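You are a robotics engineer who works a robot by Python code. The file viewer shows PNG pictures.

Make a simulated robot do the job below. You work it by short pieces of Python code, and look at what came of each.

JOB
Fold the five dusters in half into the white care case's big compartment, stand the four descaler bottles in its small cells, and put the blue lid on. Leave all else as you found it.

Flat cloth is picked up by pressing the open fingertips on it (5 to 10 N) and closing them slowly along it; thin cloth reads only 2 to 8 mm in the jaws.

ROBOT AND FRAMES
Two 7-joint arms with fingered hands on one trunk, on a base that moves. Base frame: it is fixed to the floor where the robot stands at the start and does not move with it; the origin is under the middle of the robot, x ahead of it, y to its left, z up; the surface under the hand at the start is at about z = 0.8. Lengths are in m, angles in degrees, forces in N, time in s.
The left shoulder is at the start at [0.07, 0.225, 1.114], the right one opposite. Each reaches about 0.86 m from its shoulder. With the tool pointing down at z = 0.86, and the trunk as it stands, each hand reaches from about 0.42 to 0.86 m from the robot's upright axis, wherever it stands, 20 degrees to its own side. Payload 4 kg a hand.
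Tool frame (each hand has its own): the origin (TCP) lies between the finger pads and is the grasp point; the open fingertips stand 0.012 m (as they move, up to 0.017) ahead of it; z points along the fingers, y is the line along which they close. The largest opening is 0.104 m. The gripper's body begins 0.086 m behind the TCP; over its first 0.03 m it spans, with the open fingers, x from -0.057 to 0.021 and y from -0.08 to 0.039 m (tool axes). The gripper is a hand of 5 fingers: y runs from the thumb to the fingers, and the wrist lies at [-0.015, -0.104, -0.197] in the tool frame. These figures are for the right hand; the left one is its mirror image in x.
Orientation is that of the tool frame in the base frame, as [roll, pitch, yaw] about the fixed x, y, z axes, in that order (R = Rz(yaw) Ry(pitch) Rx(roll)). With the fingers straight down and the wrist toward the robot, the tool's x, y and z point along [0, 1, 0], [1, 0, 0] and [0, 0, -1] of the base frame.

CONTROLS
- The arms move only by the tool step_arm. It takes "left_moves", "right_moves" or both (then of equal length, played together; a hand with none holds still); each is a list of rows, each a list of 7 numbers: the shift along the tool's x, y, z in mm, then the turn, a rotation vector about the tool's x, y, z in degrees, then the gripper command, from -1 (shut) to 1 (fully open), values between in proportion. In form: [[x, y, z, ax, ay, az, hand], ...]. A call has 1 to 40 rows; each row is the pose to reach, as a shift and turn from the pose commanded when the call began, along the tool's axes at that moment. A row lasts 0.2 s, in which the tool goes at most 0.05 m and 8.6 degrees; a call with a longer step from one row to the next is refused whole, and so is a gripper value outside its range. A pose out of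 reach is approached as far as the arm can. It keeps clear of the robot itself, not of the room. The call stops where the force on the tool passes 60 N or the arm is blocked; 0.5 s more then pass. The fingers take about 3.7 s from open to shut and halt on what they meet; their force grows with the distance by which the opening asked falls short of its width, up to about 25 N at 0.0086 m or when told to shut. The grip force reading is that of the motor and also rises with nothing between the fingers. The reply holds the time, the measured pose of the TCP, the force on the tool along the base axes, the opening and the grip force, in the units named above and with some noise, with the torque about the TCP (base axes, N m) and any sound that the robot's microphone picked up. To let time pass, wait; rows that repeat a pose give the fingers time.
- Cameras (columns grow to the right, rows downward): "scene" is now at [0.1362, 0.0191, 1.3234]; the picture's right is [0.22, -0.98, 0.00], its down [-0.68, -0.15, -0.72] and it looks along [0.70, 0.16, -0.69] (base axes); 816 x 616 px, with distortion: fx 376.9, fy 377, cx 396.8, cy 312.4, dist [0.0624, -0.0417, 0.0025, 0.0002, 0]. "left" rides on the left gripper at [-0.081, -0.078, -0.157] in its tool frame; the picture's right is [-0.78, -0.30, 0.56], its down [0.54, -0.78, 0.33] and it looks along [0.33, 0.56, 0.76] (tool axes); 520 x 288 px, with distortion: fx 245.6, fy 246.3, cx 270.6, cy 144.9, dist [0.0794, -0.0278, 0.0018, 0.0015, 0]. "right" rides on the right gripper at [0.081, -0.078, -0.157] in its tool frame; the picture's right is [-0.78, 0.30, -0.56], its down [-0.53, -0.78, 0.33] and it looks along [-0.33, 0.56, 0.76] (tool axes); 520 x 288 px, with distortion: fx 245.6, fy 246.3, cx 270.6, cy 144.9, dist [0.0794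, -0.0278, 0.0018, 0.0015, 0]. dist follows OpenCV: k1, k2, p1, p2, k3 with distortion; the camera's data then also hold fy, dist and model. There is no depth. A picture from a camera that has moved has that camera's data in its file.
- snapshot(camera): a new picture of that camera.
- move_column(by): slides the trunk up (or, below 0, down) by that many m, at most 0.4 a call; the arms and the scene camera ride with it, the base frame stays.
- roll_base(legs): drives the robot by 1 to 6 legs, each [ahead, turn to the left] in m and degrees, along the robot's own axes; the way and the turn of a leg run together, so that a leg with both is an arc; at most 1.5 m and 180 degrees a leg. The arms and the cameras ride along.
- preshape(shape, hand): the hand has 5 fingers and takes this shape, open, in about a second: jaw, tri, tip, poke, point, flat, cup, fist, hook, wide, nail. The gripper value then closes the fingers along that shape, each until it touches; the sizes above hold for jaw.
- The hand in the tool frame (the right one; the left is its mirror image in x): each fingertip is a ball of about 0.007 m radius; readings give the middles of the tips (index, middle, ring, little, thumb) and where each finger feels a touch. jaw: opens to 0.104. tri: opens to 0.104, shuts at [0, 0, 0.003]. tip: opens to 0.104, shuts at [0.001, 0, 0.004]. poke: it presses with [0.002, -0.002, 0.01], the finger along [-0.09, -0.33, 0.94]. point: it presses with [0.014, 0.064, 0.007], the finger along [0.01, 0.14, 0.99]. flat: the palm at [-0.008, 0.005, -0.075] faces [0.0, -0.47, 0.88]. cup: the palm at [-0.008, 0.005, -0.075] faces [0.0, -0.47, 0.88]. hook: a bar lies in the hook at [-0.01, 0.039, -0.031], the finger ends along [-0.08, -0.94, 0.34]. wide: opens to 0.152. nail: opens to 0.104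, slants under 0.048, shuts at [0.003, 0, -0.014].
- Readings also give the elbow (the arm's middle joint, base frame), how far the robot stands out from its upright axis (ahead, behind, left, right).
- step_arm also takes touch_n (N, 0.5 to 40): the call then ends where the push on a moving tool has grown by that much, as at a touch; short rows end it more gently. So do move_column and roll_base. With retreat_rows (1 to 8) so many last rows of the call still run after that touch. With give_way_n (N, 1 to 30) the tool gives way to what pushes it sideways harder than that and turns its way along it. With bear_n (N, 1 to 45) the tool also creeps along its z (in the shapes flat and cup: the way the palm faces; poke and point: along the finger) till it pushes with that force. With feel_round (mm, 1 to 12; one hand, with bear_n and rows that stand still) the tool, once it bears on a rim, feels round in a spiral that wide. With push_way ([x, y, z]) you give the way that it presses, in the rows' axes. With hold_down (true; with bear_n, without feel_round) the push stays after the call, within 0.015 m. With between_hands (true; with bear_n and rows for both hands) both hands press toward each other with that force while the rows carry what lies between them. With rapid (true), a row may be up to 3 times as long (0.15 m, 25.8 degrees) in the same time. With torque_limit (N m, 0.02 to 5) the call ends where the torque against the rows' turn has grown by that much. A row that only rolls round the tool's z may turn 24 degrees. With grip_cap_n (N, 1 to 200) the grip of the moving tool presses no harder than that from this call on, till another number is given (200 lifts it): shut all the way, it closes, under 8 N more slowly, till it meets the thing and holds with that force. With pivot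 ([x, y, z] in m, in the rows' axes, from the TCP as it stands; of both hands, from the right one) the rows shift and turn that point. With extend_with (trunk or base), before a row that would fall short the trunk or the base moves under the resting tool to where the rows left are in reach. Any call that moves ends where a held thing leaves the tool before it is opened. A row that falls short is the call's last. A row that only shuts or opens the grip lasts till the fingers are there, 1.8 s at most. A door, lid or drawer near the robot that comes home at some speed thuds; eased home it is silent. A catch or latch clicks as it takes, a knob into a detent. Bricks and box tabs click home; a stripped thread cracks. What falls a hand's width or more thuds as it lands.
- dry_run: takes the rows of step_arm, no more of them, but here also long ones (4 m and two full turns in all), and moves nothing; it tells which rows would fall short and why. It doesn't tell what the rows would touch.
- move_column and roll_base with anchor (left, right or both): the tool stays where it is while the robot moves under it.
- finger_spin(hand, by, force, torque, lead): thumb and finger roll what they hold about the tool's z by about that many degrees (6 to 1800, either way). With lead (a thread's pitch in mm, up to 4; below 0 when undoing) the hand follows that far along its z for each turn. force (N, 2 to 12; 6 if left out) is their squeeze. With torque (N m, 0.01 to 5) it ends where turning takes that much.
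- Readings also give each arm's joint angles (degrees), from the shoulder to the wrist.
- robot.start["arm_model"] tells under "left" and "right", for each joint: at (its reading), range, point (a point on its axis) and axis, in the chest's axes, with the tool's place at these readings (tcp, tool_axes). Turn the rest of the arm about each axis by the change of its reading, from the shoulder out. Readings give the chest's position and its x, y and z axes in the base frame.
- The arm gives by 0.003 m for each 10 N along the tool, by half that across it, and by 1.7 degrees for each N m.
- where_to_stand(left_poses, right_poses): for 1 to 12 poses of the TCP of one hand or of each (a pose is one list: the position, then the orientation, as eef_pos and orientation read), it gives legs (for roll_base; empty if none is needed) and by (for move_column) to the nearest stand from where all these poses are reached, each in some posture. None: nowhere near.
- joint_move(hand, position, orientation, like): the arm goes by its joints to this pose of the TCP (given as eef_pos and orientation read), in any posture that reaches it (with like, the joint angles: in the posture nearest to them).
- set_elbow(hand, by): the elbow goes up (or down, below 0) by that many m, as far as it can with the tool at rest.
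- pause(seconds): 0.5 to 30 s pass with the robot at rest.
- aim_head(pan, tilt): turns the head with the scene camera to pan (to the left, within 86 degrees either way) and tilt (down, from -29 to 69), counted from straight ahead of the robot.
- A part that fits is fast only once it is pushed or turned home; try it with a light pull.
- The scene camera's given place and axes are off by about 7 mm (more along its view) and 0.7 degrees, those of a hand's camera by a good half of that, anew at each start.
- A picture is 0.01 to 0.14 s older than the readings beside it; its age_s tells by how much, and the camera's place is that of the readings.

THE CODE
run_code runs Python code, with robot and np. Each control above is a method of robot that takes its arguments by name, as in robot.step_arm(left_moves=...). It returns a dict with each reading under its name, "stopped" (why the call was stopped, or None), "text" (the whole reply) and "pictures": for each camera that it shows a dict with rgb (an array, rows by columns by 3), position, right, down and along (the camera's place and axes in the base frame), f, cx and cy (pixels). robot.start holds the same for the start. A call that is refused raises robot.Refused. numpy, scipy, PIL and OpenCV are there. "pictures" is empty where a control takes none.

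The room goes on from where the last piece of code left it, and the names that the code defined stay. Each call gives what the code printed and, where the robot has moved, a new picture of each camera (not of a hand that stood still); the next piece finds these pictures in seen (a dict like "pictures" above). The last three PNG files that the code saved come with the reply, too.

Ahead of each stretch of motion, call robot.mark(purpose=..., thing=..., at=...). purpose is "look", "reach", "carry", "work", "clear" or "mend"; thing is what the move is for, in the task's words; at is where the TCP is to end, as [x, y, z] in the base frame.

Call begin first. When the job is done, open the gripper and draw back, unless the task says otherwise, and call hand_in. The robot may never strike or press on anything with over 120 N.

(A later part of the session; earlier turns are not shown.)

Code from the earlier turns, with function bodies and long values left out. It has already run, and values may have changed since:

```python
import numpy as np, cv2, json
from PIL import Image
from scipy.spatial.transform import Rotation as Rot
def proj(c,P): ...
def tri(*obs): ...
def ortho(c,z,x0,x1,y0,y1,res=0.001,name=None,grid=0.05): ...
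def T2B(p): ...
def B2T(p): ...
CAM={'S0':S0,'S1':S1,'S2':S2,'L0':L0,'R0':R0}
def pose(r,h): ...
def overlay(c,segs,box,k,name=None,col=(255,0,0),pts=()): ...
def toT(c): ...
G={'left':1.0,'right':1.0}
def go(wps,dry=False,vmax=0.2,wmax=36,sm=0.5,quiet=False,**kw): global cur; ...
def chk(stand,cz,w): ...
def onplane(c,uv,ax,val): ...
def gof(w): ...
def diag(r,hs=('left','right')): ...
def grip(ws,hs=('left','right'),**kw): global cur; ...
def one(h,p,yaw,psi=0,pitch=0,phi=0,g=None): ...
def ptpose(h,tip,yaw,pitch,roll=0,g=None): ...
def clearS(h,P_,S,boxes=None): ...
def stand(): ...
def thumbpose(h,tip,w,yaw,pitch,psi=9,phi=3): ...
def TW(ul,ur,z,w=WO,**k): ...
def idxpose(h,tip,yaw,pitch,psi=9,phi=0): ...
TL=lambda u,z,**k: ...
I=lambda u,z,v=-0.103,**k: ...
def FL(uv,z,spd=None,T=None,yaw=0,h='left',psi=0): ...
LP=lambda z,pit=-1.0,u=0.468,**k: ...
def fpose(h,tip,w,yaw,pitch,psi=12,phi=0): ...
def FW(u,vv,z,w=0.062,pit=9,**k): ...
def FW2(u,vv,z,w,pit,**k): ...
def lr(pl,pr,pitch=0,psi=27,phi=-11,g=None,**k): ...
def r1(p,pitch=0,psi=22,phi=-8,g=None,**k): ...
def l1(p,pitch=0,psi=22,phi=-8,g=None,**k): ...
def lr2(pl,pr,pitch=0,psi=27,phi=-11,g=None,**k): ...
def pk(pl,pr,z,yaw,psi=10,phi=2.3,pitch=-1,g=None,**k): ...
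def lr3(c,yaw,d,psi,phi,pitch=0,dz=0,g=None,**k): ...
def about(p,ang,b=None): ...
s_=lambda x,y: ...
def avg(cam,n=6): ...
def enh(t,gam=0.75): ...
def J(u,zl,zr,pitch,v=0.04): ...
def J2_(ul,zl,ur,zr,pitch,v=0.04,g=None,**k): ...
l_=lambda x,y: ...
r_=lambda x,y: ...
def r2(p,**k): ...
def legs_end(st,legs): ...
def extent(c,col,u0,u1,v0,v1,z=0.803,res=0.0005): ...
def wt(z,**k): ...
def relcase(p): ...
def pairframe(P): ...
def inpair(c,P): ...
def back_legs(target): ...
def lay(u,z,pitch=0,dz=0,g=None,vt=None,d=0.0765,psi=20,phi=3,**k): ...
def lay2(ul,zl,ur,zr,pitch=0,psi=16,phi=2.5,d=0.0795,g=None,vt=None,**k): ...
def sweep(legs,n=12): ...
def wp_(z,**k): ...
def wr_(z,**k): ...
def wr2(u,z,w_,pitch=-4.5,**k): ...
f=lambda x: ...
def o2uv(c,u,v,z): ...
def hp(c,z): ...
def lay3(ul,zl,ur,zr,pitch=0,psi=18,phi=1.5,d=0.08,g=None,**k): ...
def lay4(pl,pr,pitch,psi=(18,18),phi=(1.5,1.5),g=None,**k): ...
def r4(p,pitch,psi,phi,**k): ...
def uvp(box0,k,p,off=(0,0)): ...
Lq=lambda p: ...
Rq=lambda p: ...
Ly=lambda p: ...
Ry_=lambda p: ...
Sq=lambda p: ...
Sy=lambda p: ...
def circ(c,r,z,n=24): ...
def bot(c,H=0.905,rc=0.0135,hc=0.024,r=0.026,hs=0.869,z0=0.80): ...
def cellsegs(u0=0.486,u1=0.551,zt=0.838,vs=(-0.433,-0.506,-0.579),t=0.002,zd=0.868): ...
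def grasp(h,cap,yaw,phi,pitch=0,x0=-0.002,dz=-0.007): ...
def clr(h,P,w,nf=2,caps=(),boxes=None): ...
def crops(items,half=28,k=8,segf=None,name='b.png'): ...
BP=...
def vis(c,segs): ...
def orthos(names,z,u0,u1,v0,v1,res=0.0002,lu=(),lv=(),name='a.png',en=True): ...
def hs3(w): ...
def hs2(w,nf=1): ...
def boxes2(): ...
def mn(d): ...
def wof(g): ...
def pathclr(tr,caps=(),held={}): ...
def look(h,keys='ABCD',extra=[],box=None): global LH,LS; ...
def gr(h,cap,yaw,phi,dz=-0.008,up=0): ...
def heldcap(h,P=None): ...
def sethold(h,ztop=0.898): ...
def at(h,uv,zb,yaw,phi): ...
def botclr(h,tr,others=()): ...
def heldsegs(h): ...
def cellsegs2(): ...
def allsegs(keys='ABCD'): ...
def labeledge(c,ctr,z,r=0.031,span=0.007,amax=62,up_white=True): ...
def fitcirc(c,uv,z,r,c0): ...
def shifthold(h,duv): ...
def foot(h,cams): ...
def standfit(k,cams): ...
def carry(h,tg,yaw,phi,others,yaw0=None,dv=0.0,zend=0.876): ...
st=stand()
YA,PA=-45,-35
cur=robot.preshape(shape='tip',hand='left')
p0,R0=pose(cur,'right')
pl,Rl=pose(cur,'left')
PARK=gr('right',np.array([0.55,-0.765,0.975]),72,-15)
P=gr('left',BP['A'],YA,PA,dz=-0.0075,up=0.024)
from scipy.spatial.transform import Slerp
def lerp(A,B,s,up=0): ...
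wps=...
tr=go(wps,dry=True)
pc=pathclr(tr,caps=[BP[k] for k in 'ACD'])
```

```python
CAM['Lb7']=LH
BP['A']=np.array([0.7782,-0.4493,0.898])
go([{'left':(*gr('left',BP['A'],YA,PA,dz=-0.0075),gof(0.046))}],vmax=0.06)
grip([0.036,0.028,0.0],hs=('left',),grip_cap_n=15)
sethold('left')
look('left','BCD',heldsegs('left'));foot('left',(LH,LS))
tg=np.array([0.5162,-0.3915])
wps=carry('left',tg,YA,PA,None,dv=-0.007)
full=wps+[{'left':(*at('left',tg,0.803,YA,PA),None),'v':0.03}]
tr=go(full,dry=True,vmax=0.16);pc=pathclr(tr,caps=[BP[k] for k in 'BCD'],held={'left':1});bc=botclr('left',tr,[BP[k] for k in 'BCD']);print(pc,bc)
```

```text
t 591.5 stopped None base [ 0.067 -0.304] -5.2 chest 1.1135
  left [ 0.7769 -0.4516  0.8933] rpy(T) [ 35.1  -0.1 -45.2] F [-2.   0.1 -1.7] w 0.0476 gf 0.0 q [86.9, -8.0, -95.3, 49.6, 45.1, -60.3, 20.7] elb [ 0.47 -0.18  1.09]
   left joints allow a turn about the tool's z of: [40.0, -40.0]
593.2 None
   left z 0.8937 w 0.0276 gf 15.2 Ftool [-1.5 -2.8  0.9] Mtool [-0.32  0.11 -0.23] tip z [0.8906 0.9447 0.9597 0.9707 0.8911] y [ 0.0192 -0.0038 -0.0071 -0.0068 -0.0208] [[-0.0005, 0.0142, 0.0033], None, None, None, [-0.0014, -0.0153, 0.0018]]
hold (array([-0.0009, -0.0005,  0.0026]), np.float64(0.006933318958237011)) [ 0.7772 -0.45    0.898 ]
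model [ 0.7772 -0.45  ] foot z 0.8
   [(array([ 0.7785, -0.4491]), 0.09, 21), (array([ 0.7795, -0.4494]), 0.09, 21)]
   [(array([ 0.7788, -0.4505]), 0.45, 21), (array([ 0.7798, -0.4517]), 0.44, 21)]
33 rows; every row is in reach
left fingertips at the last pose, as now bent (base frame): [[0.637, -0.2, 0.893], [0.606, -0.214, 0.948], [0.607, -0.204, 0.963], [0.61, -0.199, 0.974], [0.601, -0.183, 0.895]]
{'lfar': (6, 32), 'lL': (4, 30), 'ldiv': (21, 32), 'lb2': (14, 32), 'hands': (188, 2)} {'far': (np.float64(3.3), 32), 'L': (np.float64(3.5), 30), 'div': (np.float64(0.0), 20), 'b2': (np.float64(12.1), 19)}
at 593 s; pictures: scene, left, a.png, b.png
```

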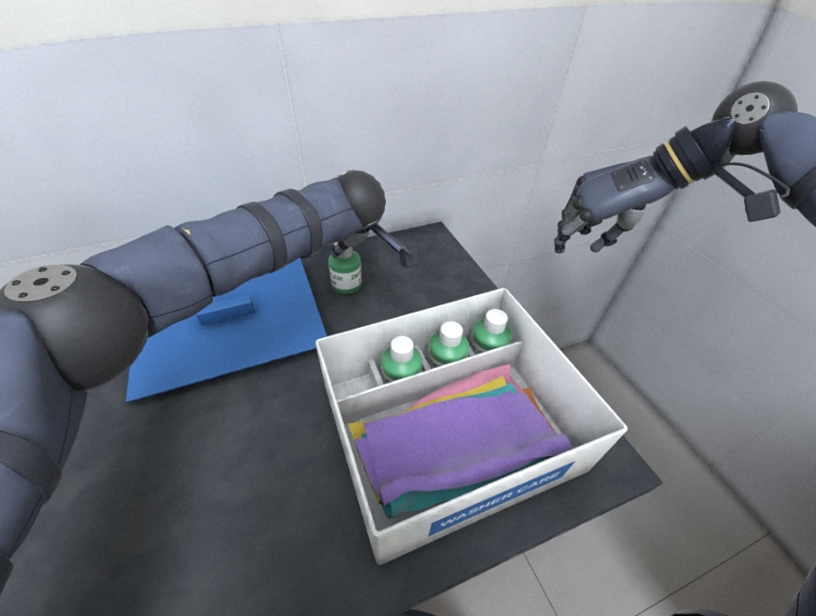

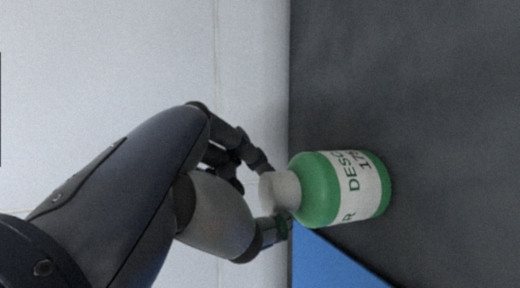

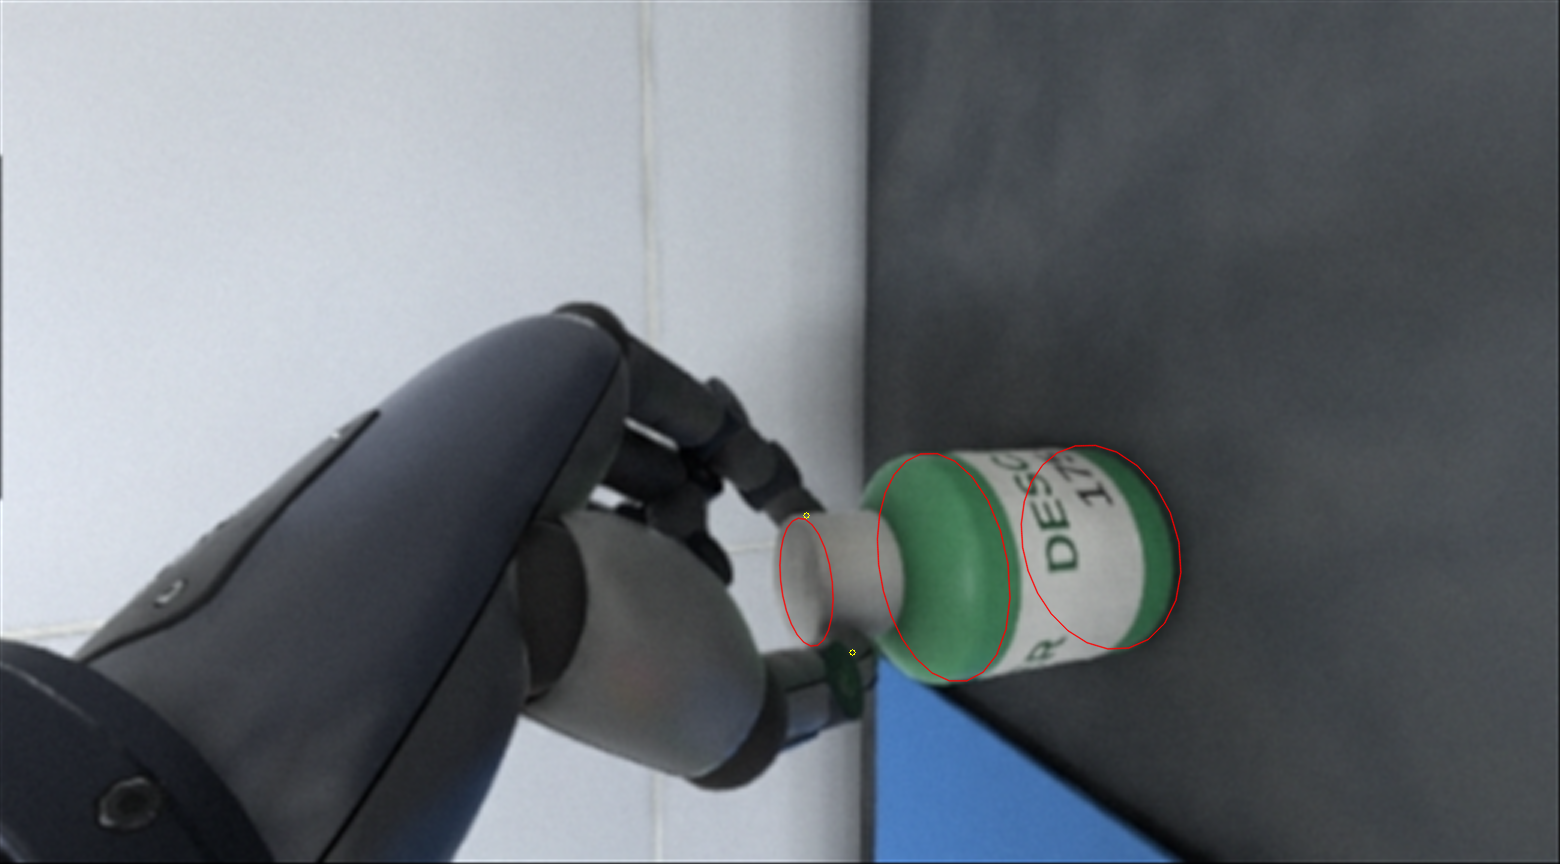

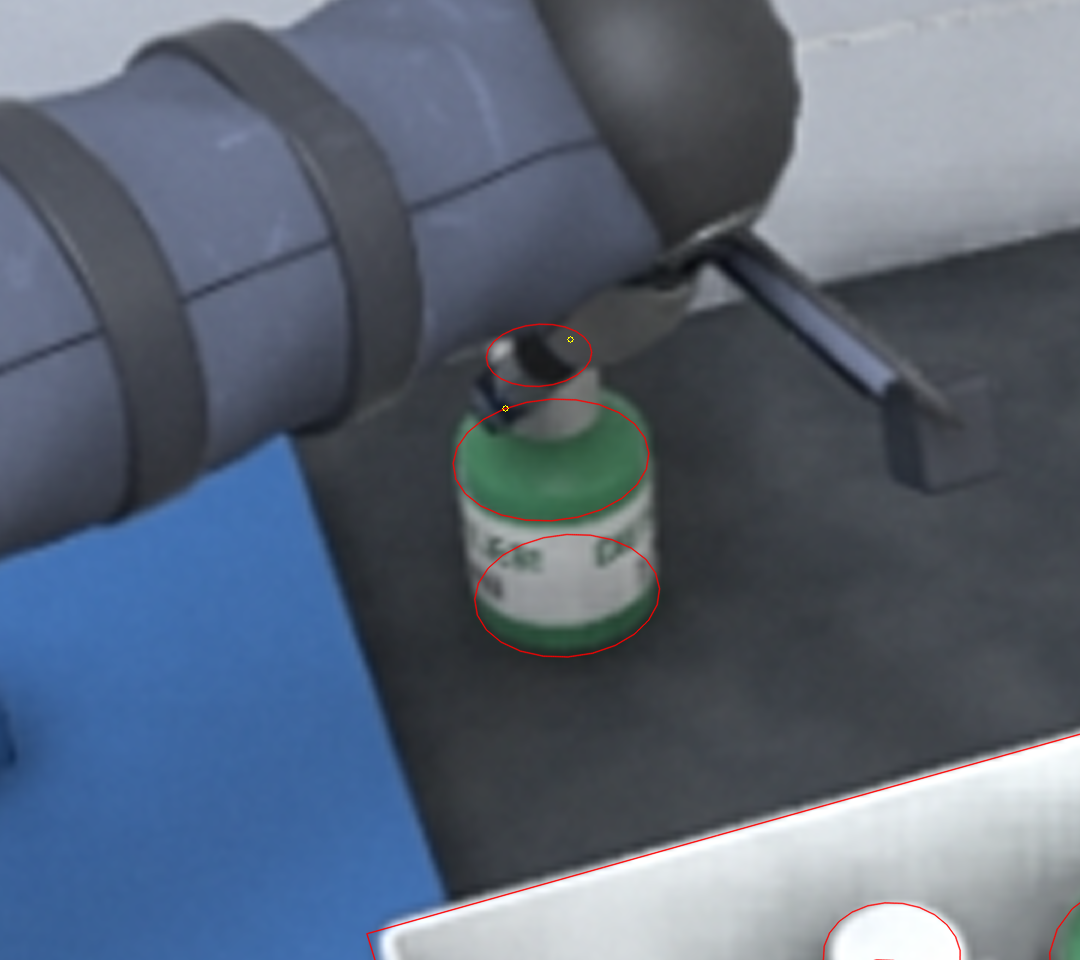

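```python
shifthold('left',(0.0017,0.0003))
wps=carry('left',tg,YA,PA,None,dv=-0.007)
tr=go(wps,dry=True,vmax=0.17);bc=botclr('left',tr,[BP[k] for k in 'BCD']);print(bc)
assert min(v[0] for v in bc.values())>1
robot.mark(purpose='carry',thing='fourth descaler bottle',at=[float(x) for x in at('left',tg,0.804,YA,PA)[0]])
go(wps,vmax=0.17)
look('left','BCD',heldsegs('left'));foot('left',(LH,LS))
```

```text
20 rows; every row is in reach
left fingertips at the last pose, as now bent (base frame): [[0.635, -0.201, 0.966], [0.604, -0.215, 1.021], [0.605, -0.205, 1.036], [0.607, -0.2, 1.047], [0.599, -0.184, 0.968]]
{'far': (np.float64(4.3), 19), 'L': (np.float64(3.5), 19), 'div': (np.float64(8.0), 19), 'b2': (np.float64(12.4), 19)}
t 597.7 stopped None base [ 0.067 -0.304] -5.2 chest 1.1129
  left [ 0.5139 -0.3937  0.9702] rpy(T) [ 34.9   0.2 -44.8] F [-1.7  2.7 -2.6] w 0.0276 gf 15.0 q [101.8, 5.7, -94.0, 116.3, 52.9, -97.9, 58.0] elb [ 0.48 -0.1   1.18]
   left joints allow a turn about the tool's z of: [160.0, -60.0] | left_touch: [[-0.0013, 0.0153, 0.0033], -, -, -, [-0.0011, -0.0164, 0.0017]]
model [ 0.5157 -0.3925] foot z 0.8765
   [(array([ 0.5158, -0.3919]), 0.52, 19), (array([ 0.5159, -0.3924]), 0.13, 21)]
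   [(array([ 0.5144, -0.3931]), 0.15, 14), (array([ 0.5142, -0.394 ]), 0.18, 12)]
at 598 s; pictures: scene, left, a.png, b.png
```

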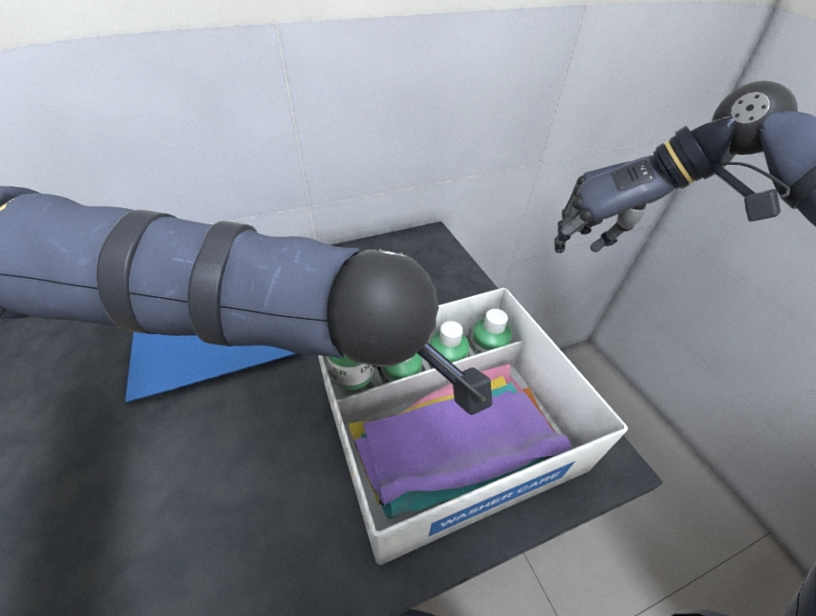

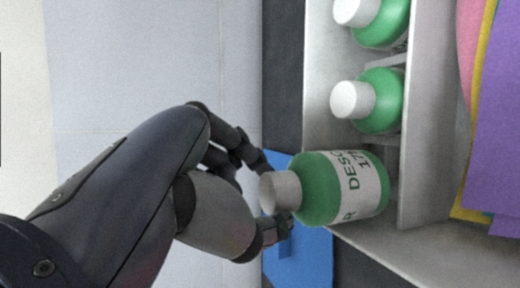

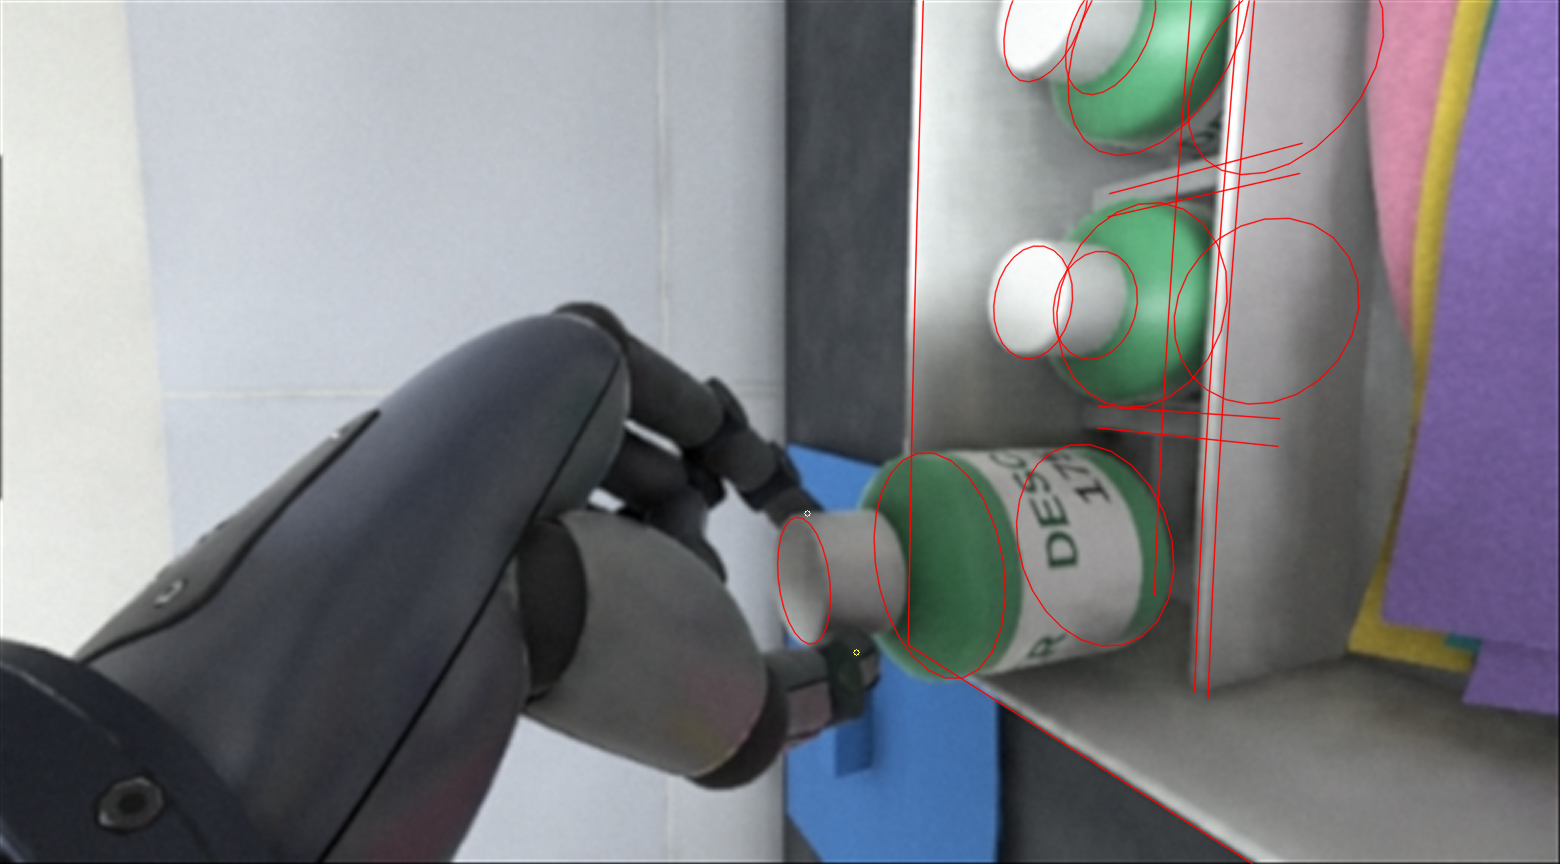

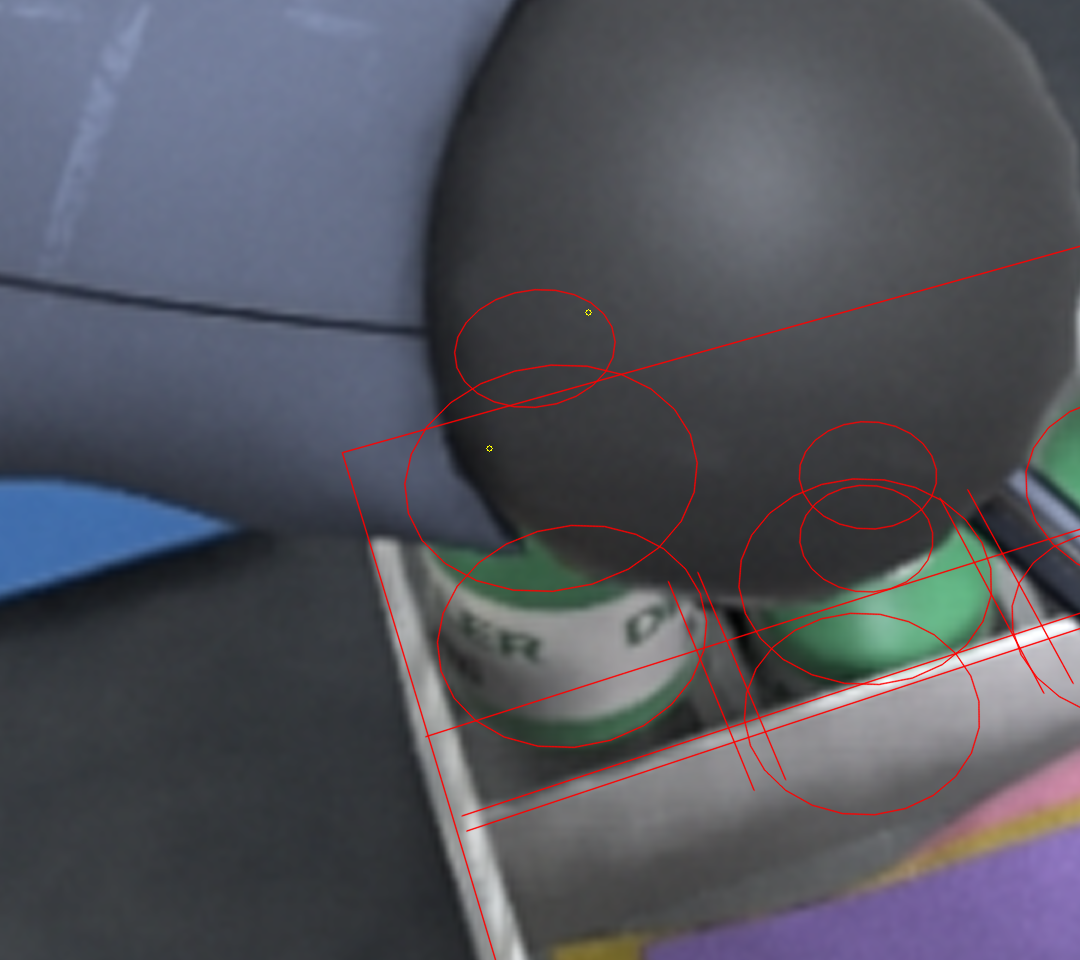

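```python
CAM['Lb8']=LH
tg=np.array([0.5166,-0.3921])
go([{'left':(*at('left',tg,0.86,YA,PA),None)},{'left':(*at('left',tg,0.8032,YA,PA),None)}],vmax=0.05,touch_n=6)
diag(cur,['left']);print(heldcap('left'))
look('left','BCD',heldsegs('left'))
```

```text
t 601.2 stopped None base [ 0.067 -0.304] -5.2 chest 1.1109
  left [ 0.5145 -0.3932  0.8982] rpy(T) [ 34.9   0.1 -44.8] F [-1.1  1.7  1.2] w 0.0272 gf 14.9 q [95.7, 4.3, -102.4, 116.0, 44.2, -95.1, 63.1] elb [ 0.49 -0.11  1.14]
   left joints allow a turn about the tool's z of: [160.0, -60.0] | left_touch: [[-0.0012, 0.014, 0.0026], -, -, -, [-0.0012, -0.0161, 0.0019]]
   left z 0.8982 w 0.0272 gf 14.9 Ftool [ 1.  -2.  -0.7] Mtool [-0.43 -0.01 -0.17] tip z [0.8959 0.9521 0.966  0.9766 0.8951] y [ 0.0197 -0.0028 -0.0032 -0.0048 -0.0208] [[-0.0012, 0.014, 0.0026], None, None, None, [-0.0012, -0.0161, 0.0019]]
[ 0.5163 -0.392   0.9025]
at 601 s; pictures: scene, left, a.png, b.png
```

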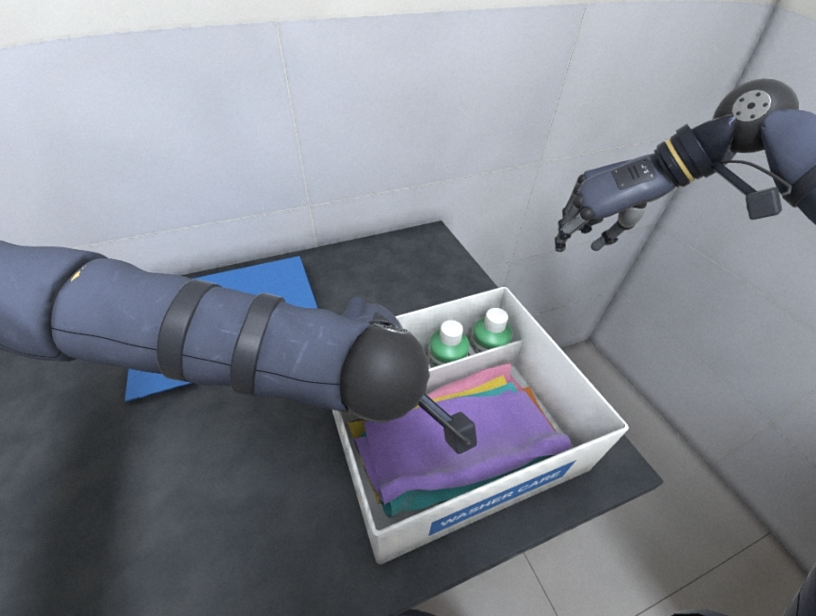

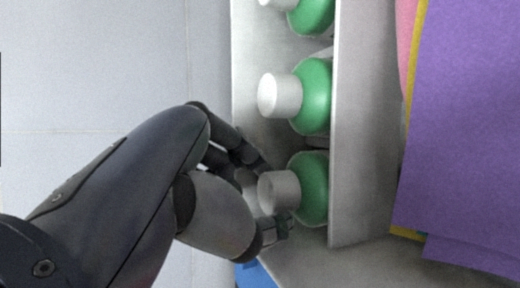

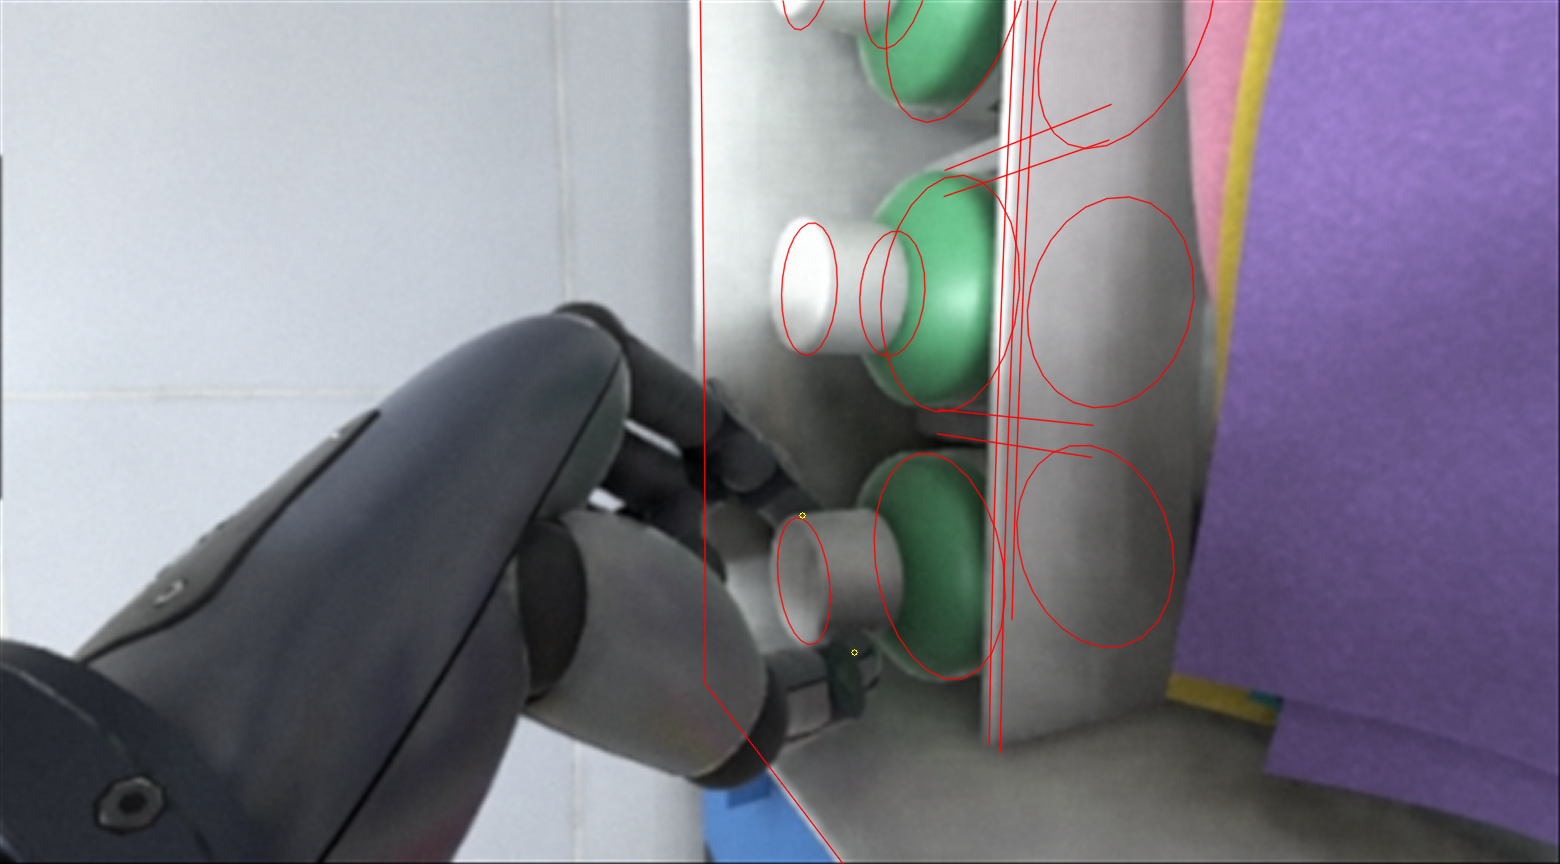

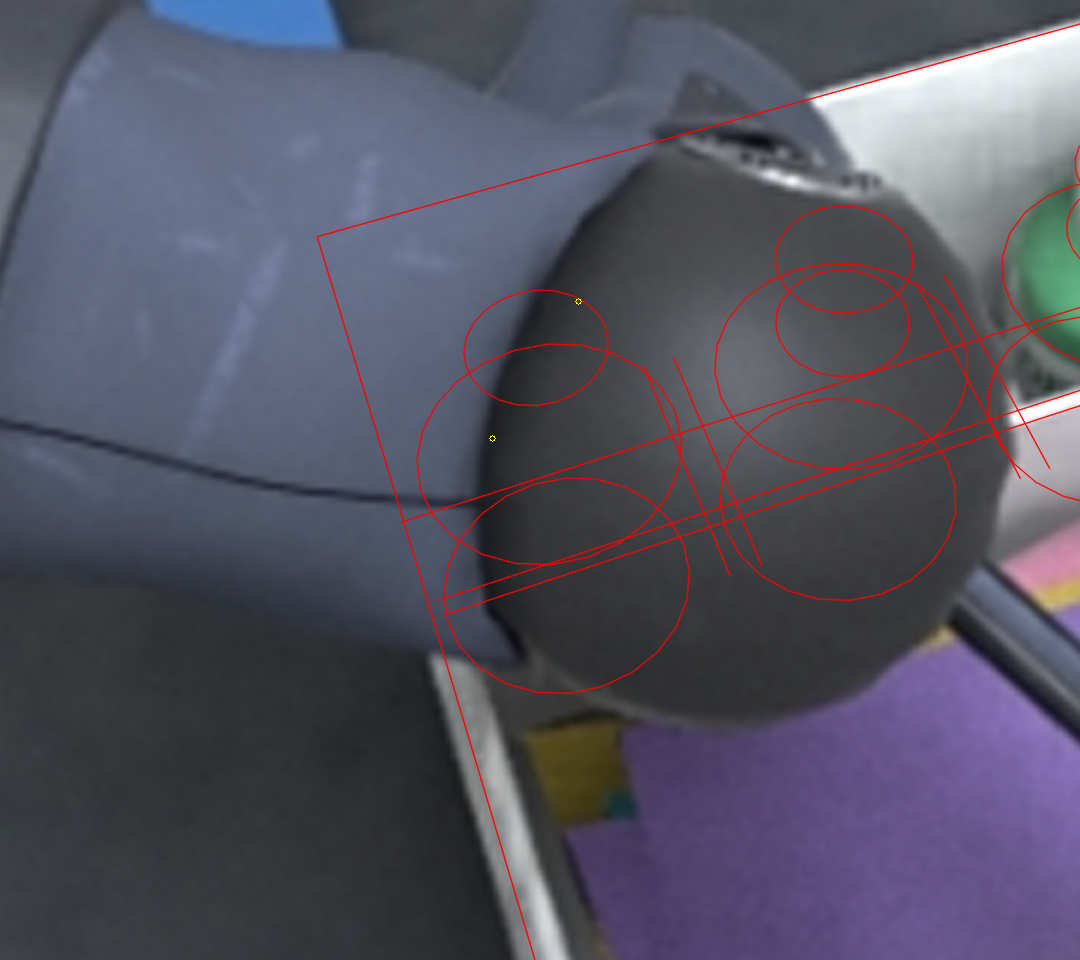

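```python
BP['A']=np.array([0.5165,-0.392,0.902])
hc=np.array([0.755,-0.227,0.825])
out=[]
for cn in('Rb1','Rb4','Rb5','Rb6','Lb1','Sb1','Sb2','Lb8'):
    c=CAM[cn];q=proj(c,hc);x,y=int(q[0]),int(q[1]);half=40
    t=overlay(c,[],(x-half,y-half,x+half,y+half),6)
    t=np.clip((t.astype(float)-t.mean((0,1)))*2.2+120,0,255).astype(np.uint8)
    cv2.putText(t,'%s %d,%d'%(cn,x-half,y-half),(3,14),0,0.5,(255,255,0),1);out.append(t)
Image.fromarray(np.vstack([np.hstack(out[:4]),np.hstack(out[4:])])).save('a.png')
```

```text
at 601 s; pictures: a.png
```

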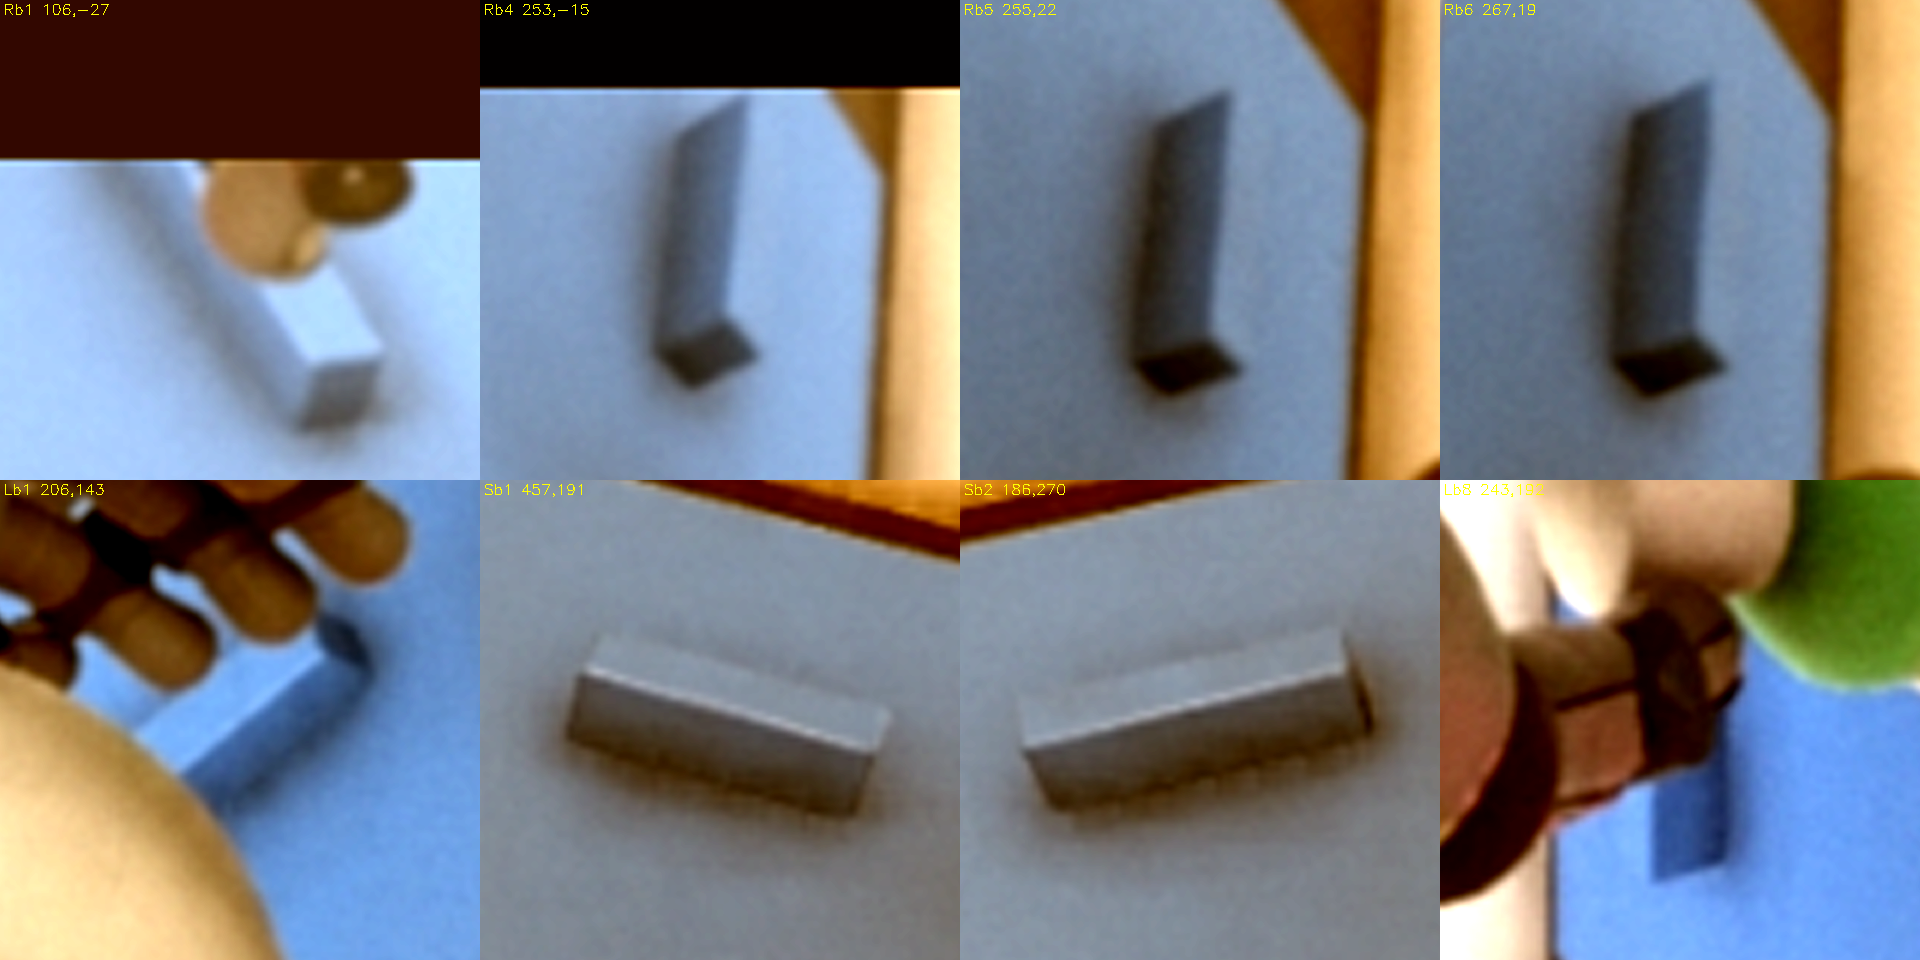

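```python
HO={'TNR':[('Rb1',(158.2,33.3)),('Rb4',(294.2,38.0)),('Rb5',(296.2,78.8)),('Rb6',(309.7,75.0)),('Lb1',(260.5,172.5)),('Sb1',(522.5,236.3)),('Sb2',(250.2,300.8))],
'TFR':[('Rb1',(169.8,31.8)),('Rb4',(299.8,44.2)),('Rb5',(302.5,83.8)),('Rb6',(315.2,80.3)),('Sb1',(525.3,229.7)),('Sb2',(249.3,294.7))],
'BNR':[('Rb1',(156.3,45)),('Rb4',(282.2,43.7)),('Rb5',(283.7,82.3)),('Rb6',(295.8,78.7)),('Lb1',(267.3,176)),('Sb1',(519.5,246.8)),('Sb2',(254.7,312.5))],
'TNL':[('Rb4',(297.7,0.8)),('Rb5',(300,37)),('Rb6',(312.5,31.7)),('Sb1',(474.2,222.3)),('Sb2',(196.8,315)),('Lb8',(278.3,259.5))]}
for k,o in HO.items(): print(k,tri(*[(CAM[n],uv) for n,uv in o]))
out=[]
for n in('Sb1','Sb2','Lb1','Rb1'):
    im=ortho(CAM[n],0.810,0.60,0.91,-0.405,-0.05,0.0004).copy()
    for u in(0.628,0.881): im[int(round((0.91-u)/0.0004)),::3]=(255,0,0)
    for v in(-0.077,-0.378): im[::3,int(round((-0.05-v)/0.0004))]=(255,0,0)
    out.append(im)
Image.fromarray(np.vstack([np.hstack(out[:2]),np.hstack(out[2:])])).save('a.png')
```

```text
TNR (array([ 0.7458, -0.27  ,  0.8377]), [0.0007, 0.0015, 0.0014, 0.0006, 0.0023, 0.001, 0.003])
TFR (array([ 0.7632, -0.2707,  0.8389]), [0.0004, 0.0016, 0.0004, 0.0006, 0.001, 0.0016])
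BNR (array([ 0.7457, -0.2699,  0.812 ]), [0.0021, 0.0018, 0.0012, 0.0013, 0.0046, 0.0027, 0.0007])
TNL (array([ 0.7449, -0.1822,  0.8377]), [0.0022, 0.0016, 0.0009, 0.0015, 0.0008, 0.0028])
at 601 s; pictures: a.png
```

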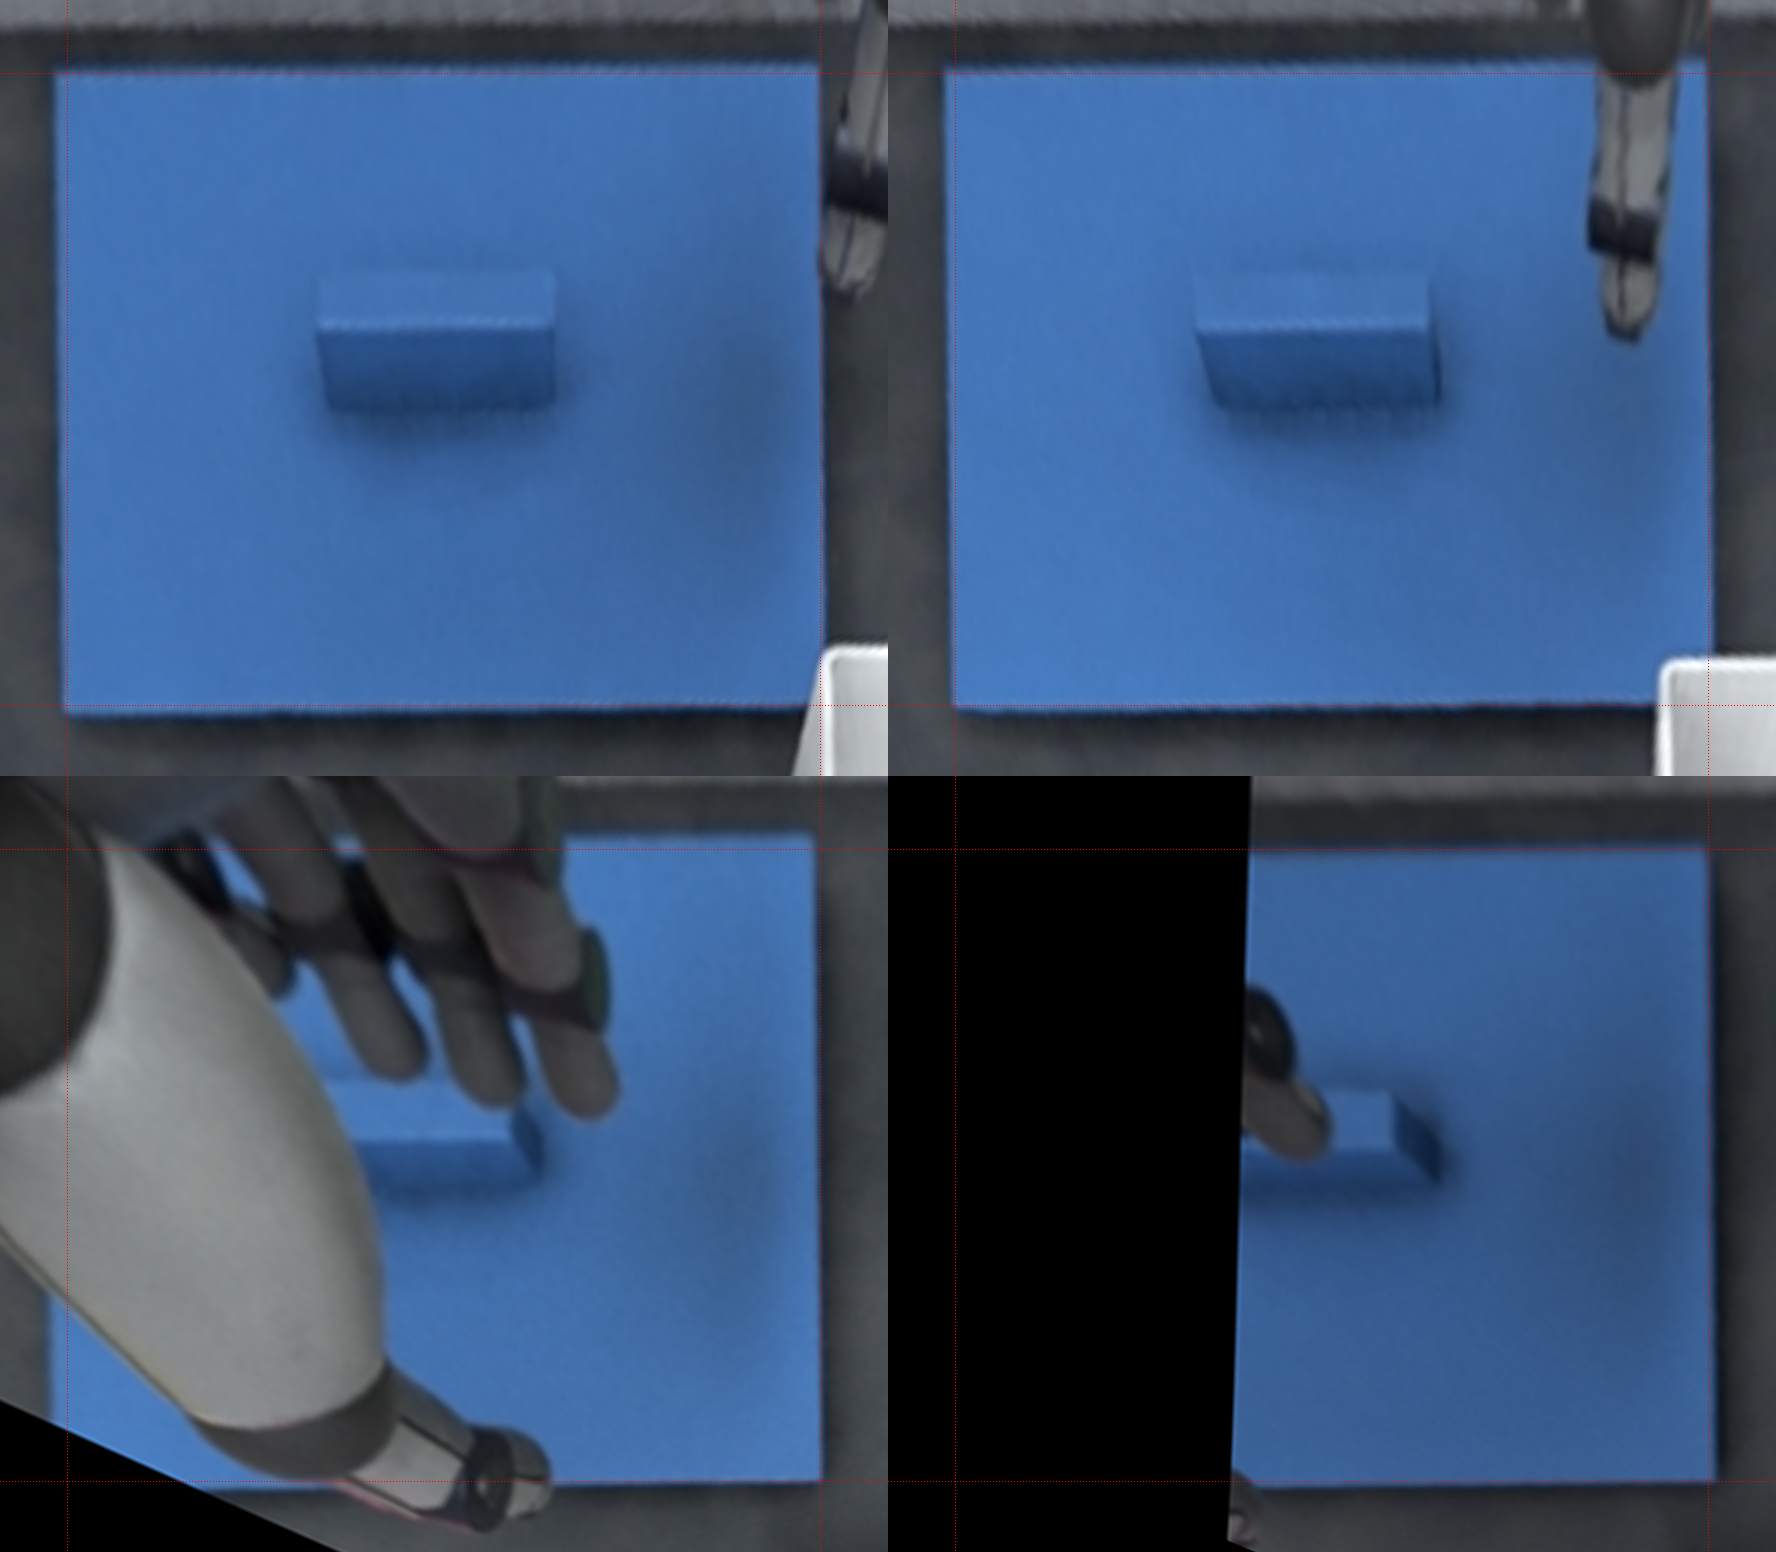

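```python
st=stand()
for p in((0.7545,-0.228,0.826),(0.7545,-0.228,0.96),(0.6,-0.37,0.975),(0.431,-0.506,0.975),(0.431,-0.506,0.935)):
    chk(st,1.112,{'left':one('left',np.array(p),0.75)})
out=[]
for n in('Sb2','Sb0'):
    im=ortho(CAM[n],0.917,0.285,0.575,-0.675,-0.335,0.0004).copy()
    for u in(0.305,0.554): im[int(round((0.575-u)/0.0004)),::3]=(255,0,0)
    for v in(-0.355,-0.657): im[::3,int(round((-0.335-v)/0.0004))]=(255,0,0)
    out.append(im)
o2=[]
for n in('Lb0','Rb0'):
    im=ortho(CAM[n],0.917,0.285,0.575,-0.675,-0.335,0.0004).copy()
    for u in(0.305,0.554): im[int(round((0.575-u)/0.0004)),::3]=(255,0,0)
    for v in(-0.355,-0.657): im[::3,int(round((-0.335-v)/0.0004))]=(255,0,0)
    o2.append(im)
Image.fromarray(np.vstack([np.hstack(out),np.hstack(o2)])).save('a.png')
```

```text
(np.float64(0.06710554125300698), np.float64(-0.3041967559543346), -5.199999999999999) 1.112  l e0.000 a0.0 q[ 67  27 -69  80  38 -74  56] elb[0.45 0.02 1.  ]
(np.float64(0.06710554125300698), np.float64(-0.3041967559543346), -5.199999999999999) 1.112  l e0.000 a0.0 q[ 88  29 -80  81  56 -79  58] elb[0.47 0.03 1.11]
(np.float64(0.06710554125300698), np.float64(-0.3041967559543346), -5.199999999999999) 1.112  l e0.000 a0.0 q[ 109   15 -100  101   70  -83   95] elb[ 0.47 -0.05  1.21]
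(np.float64(0.06710554125300698), np.float64(-0.3041967559543346), -5.199999999999999) 1.112  l e0.000 a0.0 q[120 -14 -99 100  84 -87 120] elb[ 0.42 -0.21  1.27]
(np.float64(0.06710554125300698), np.float64(-0.3041967559543346), -5.199999999999999) 1.112  l e0.000 a0.0 q[ 113  -15 -101  101   77  -89  122] elb[ 0.44 -0.22  1.23]
at 601 s; pictures: a.png
```

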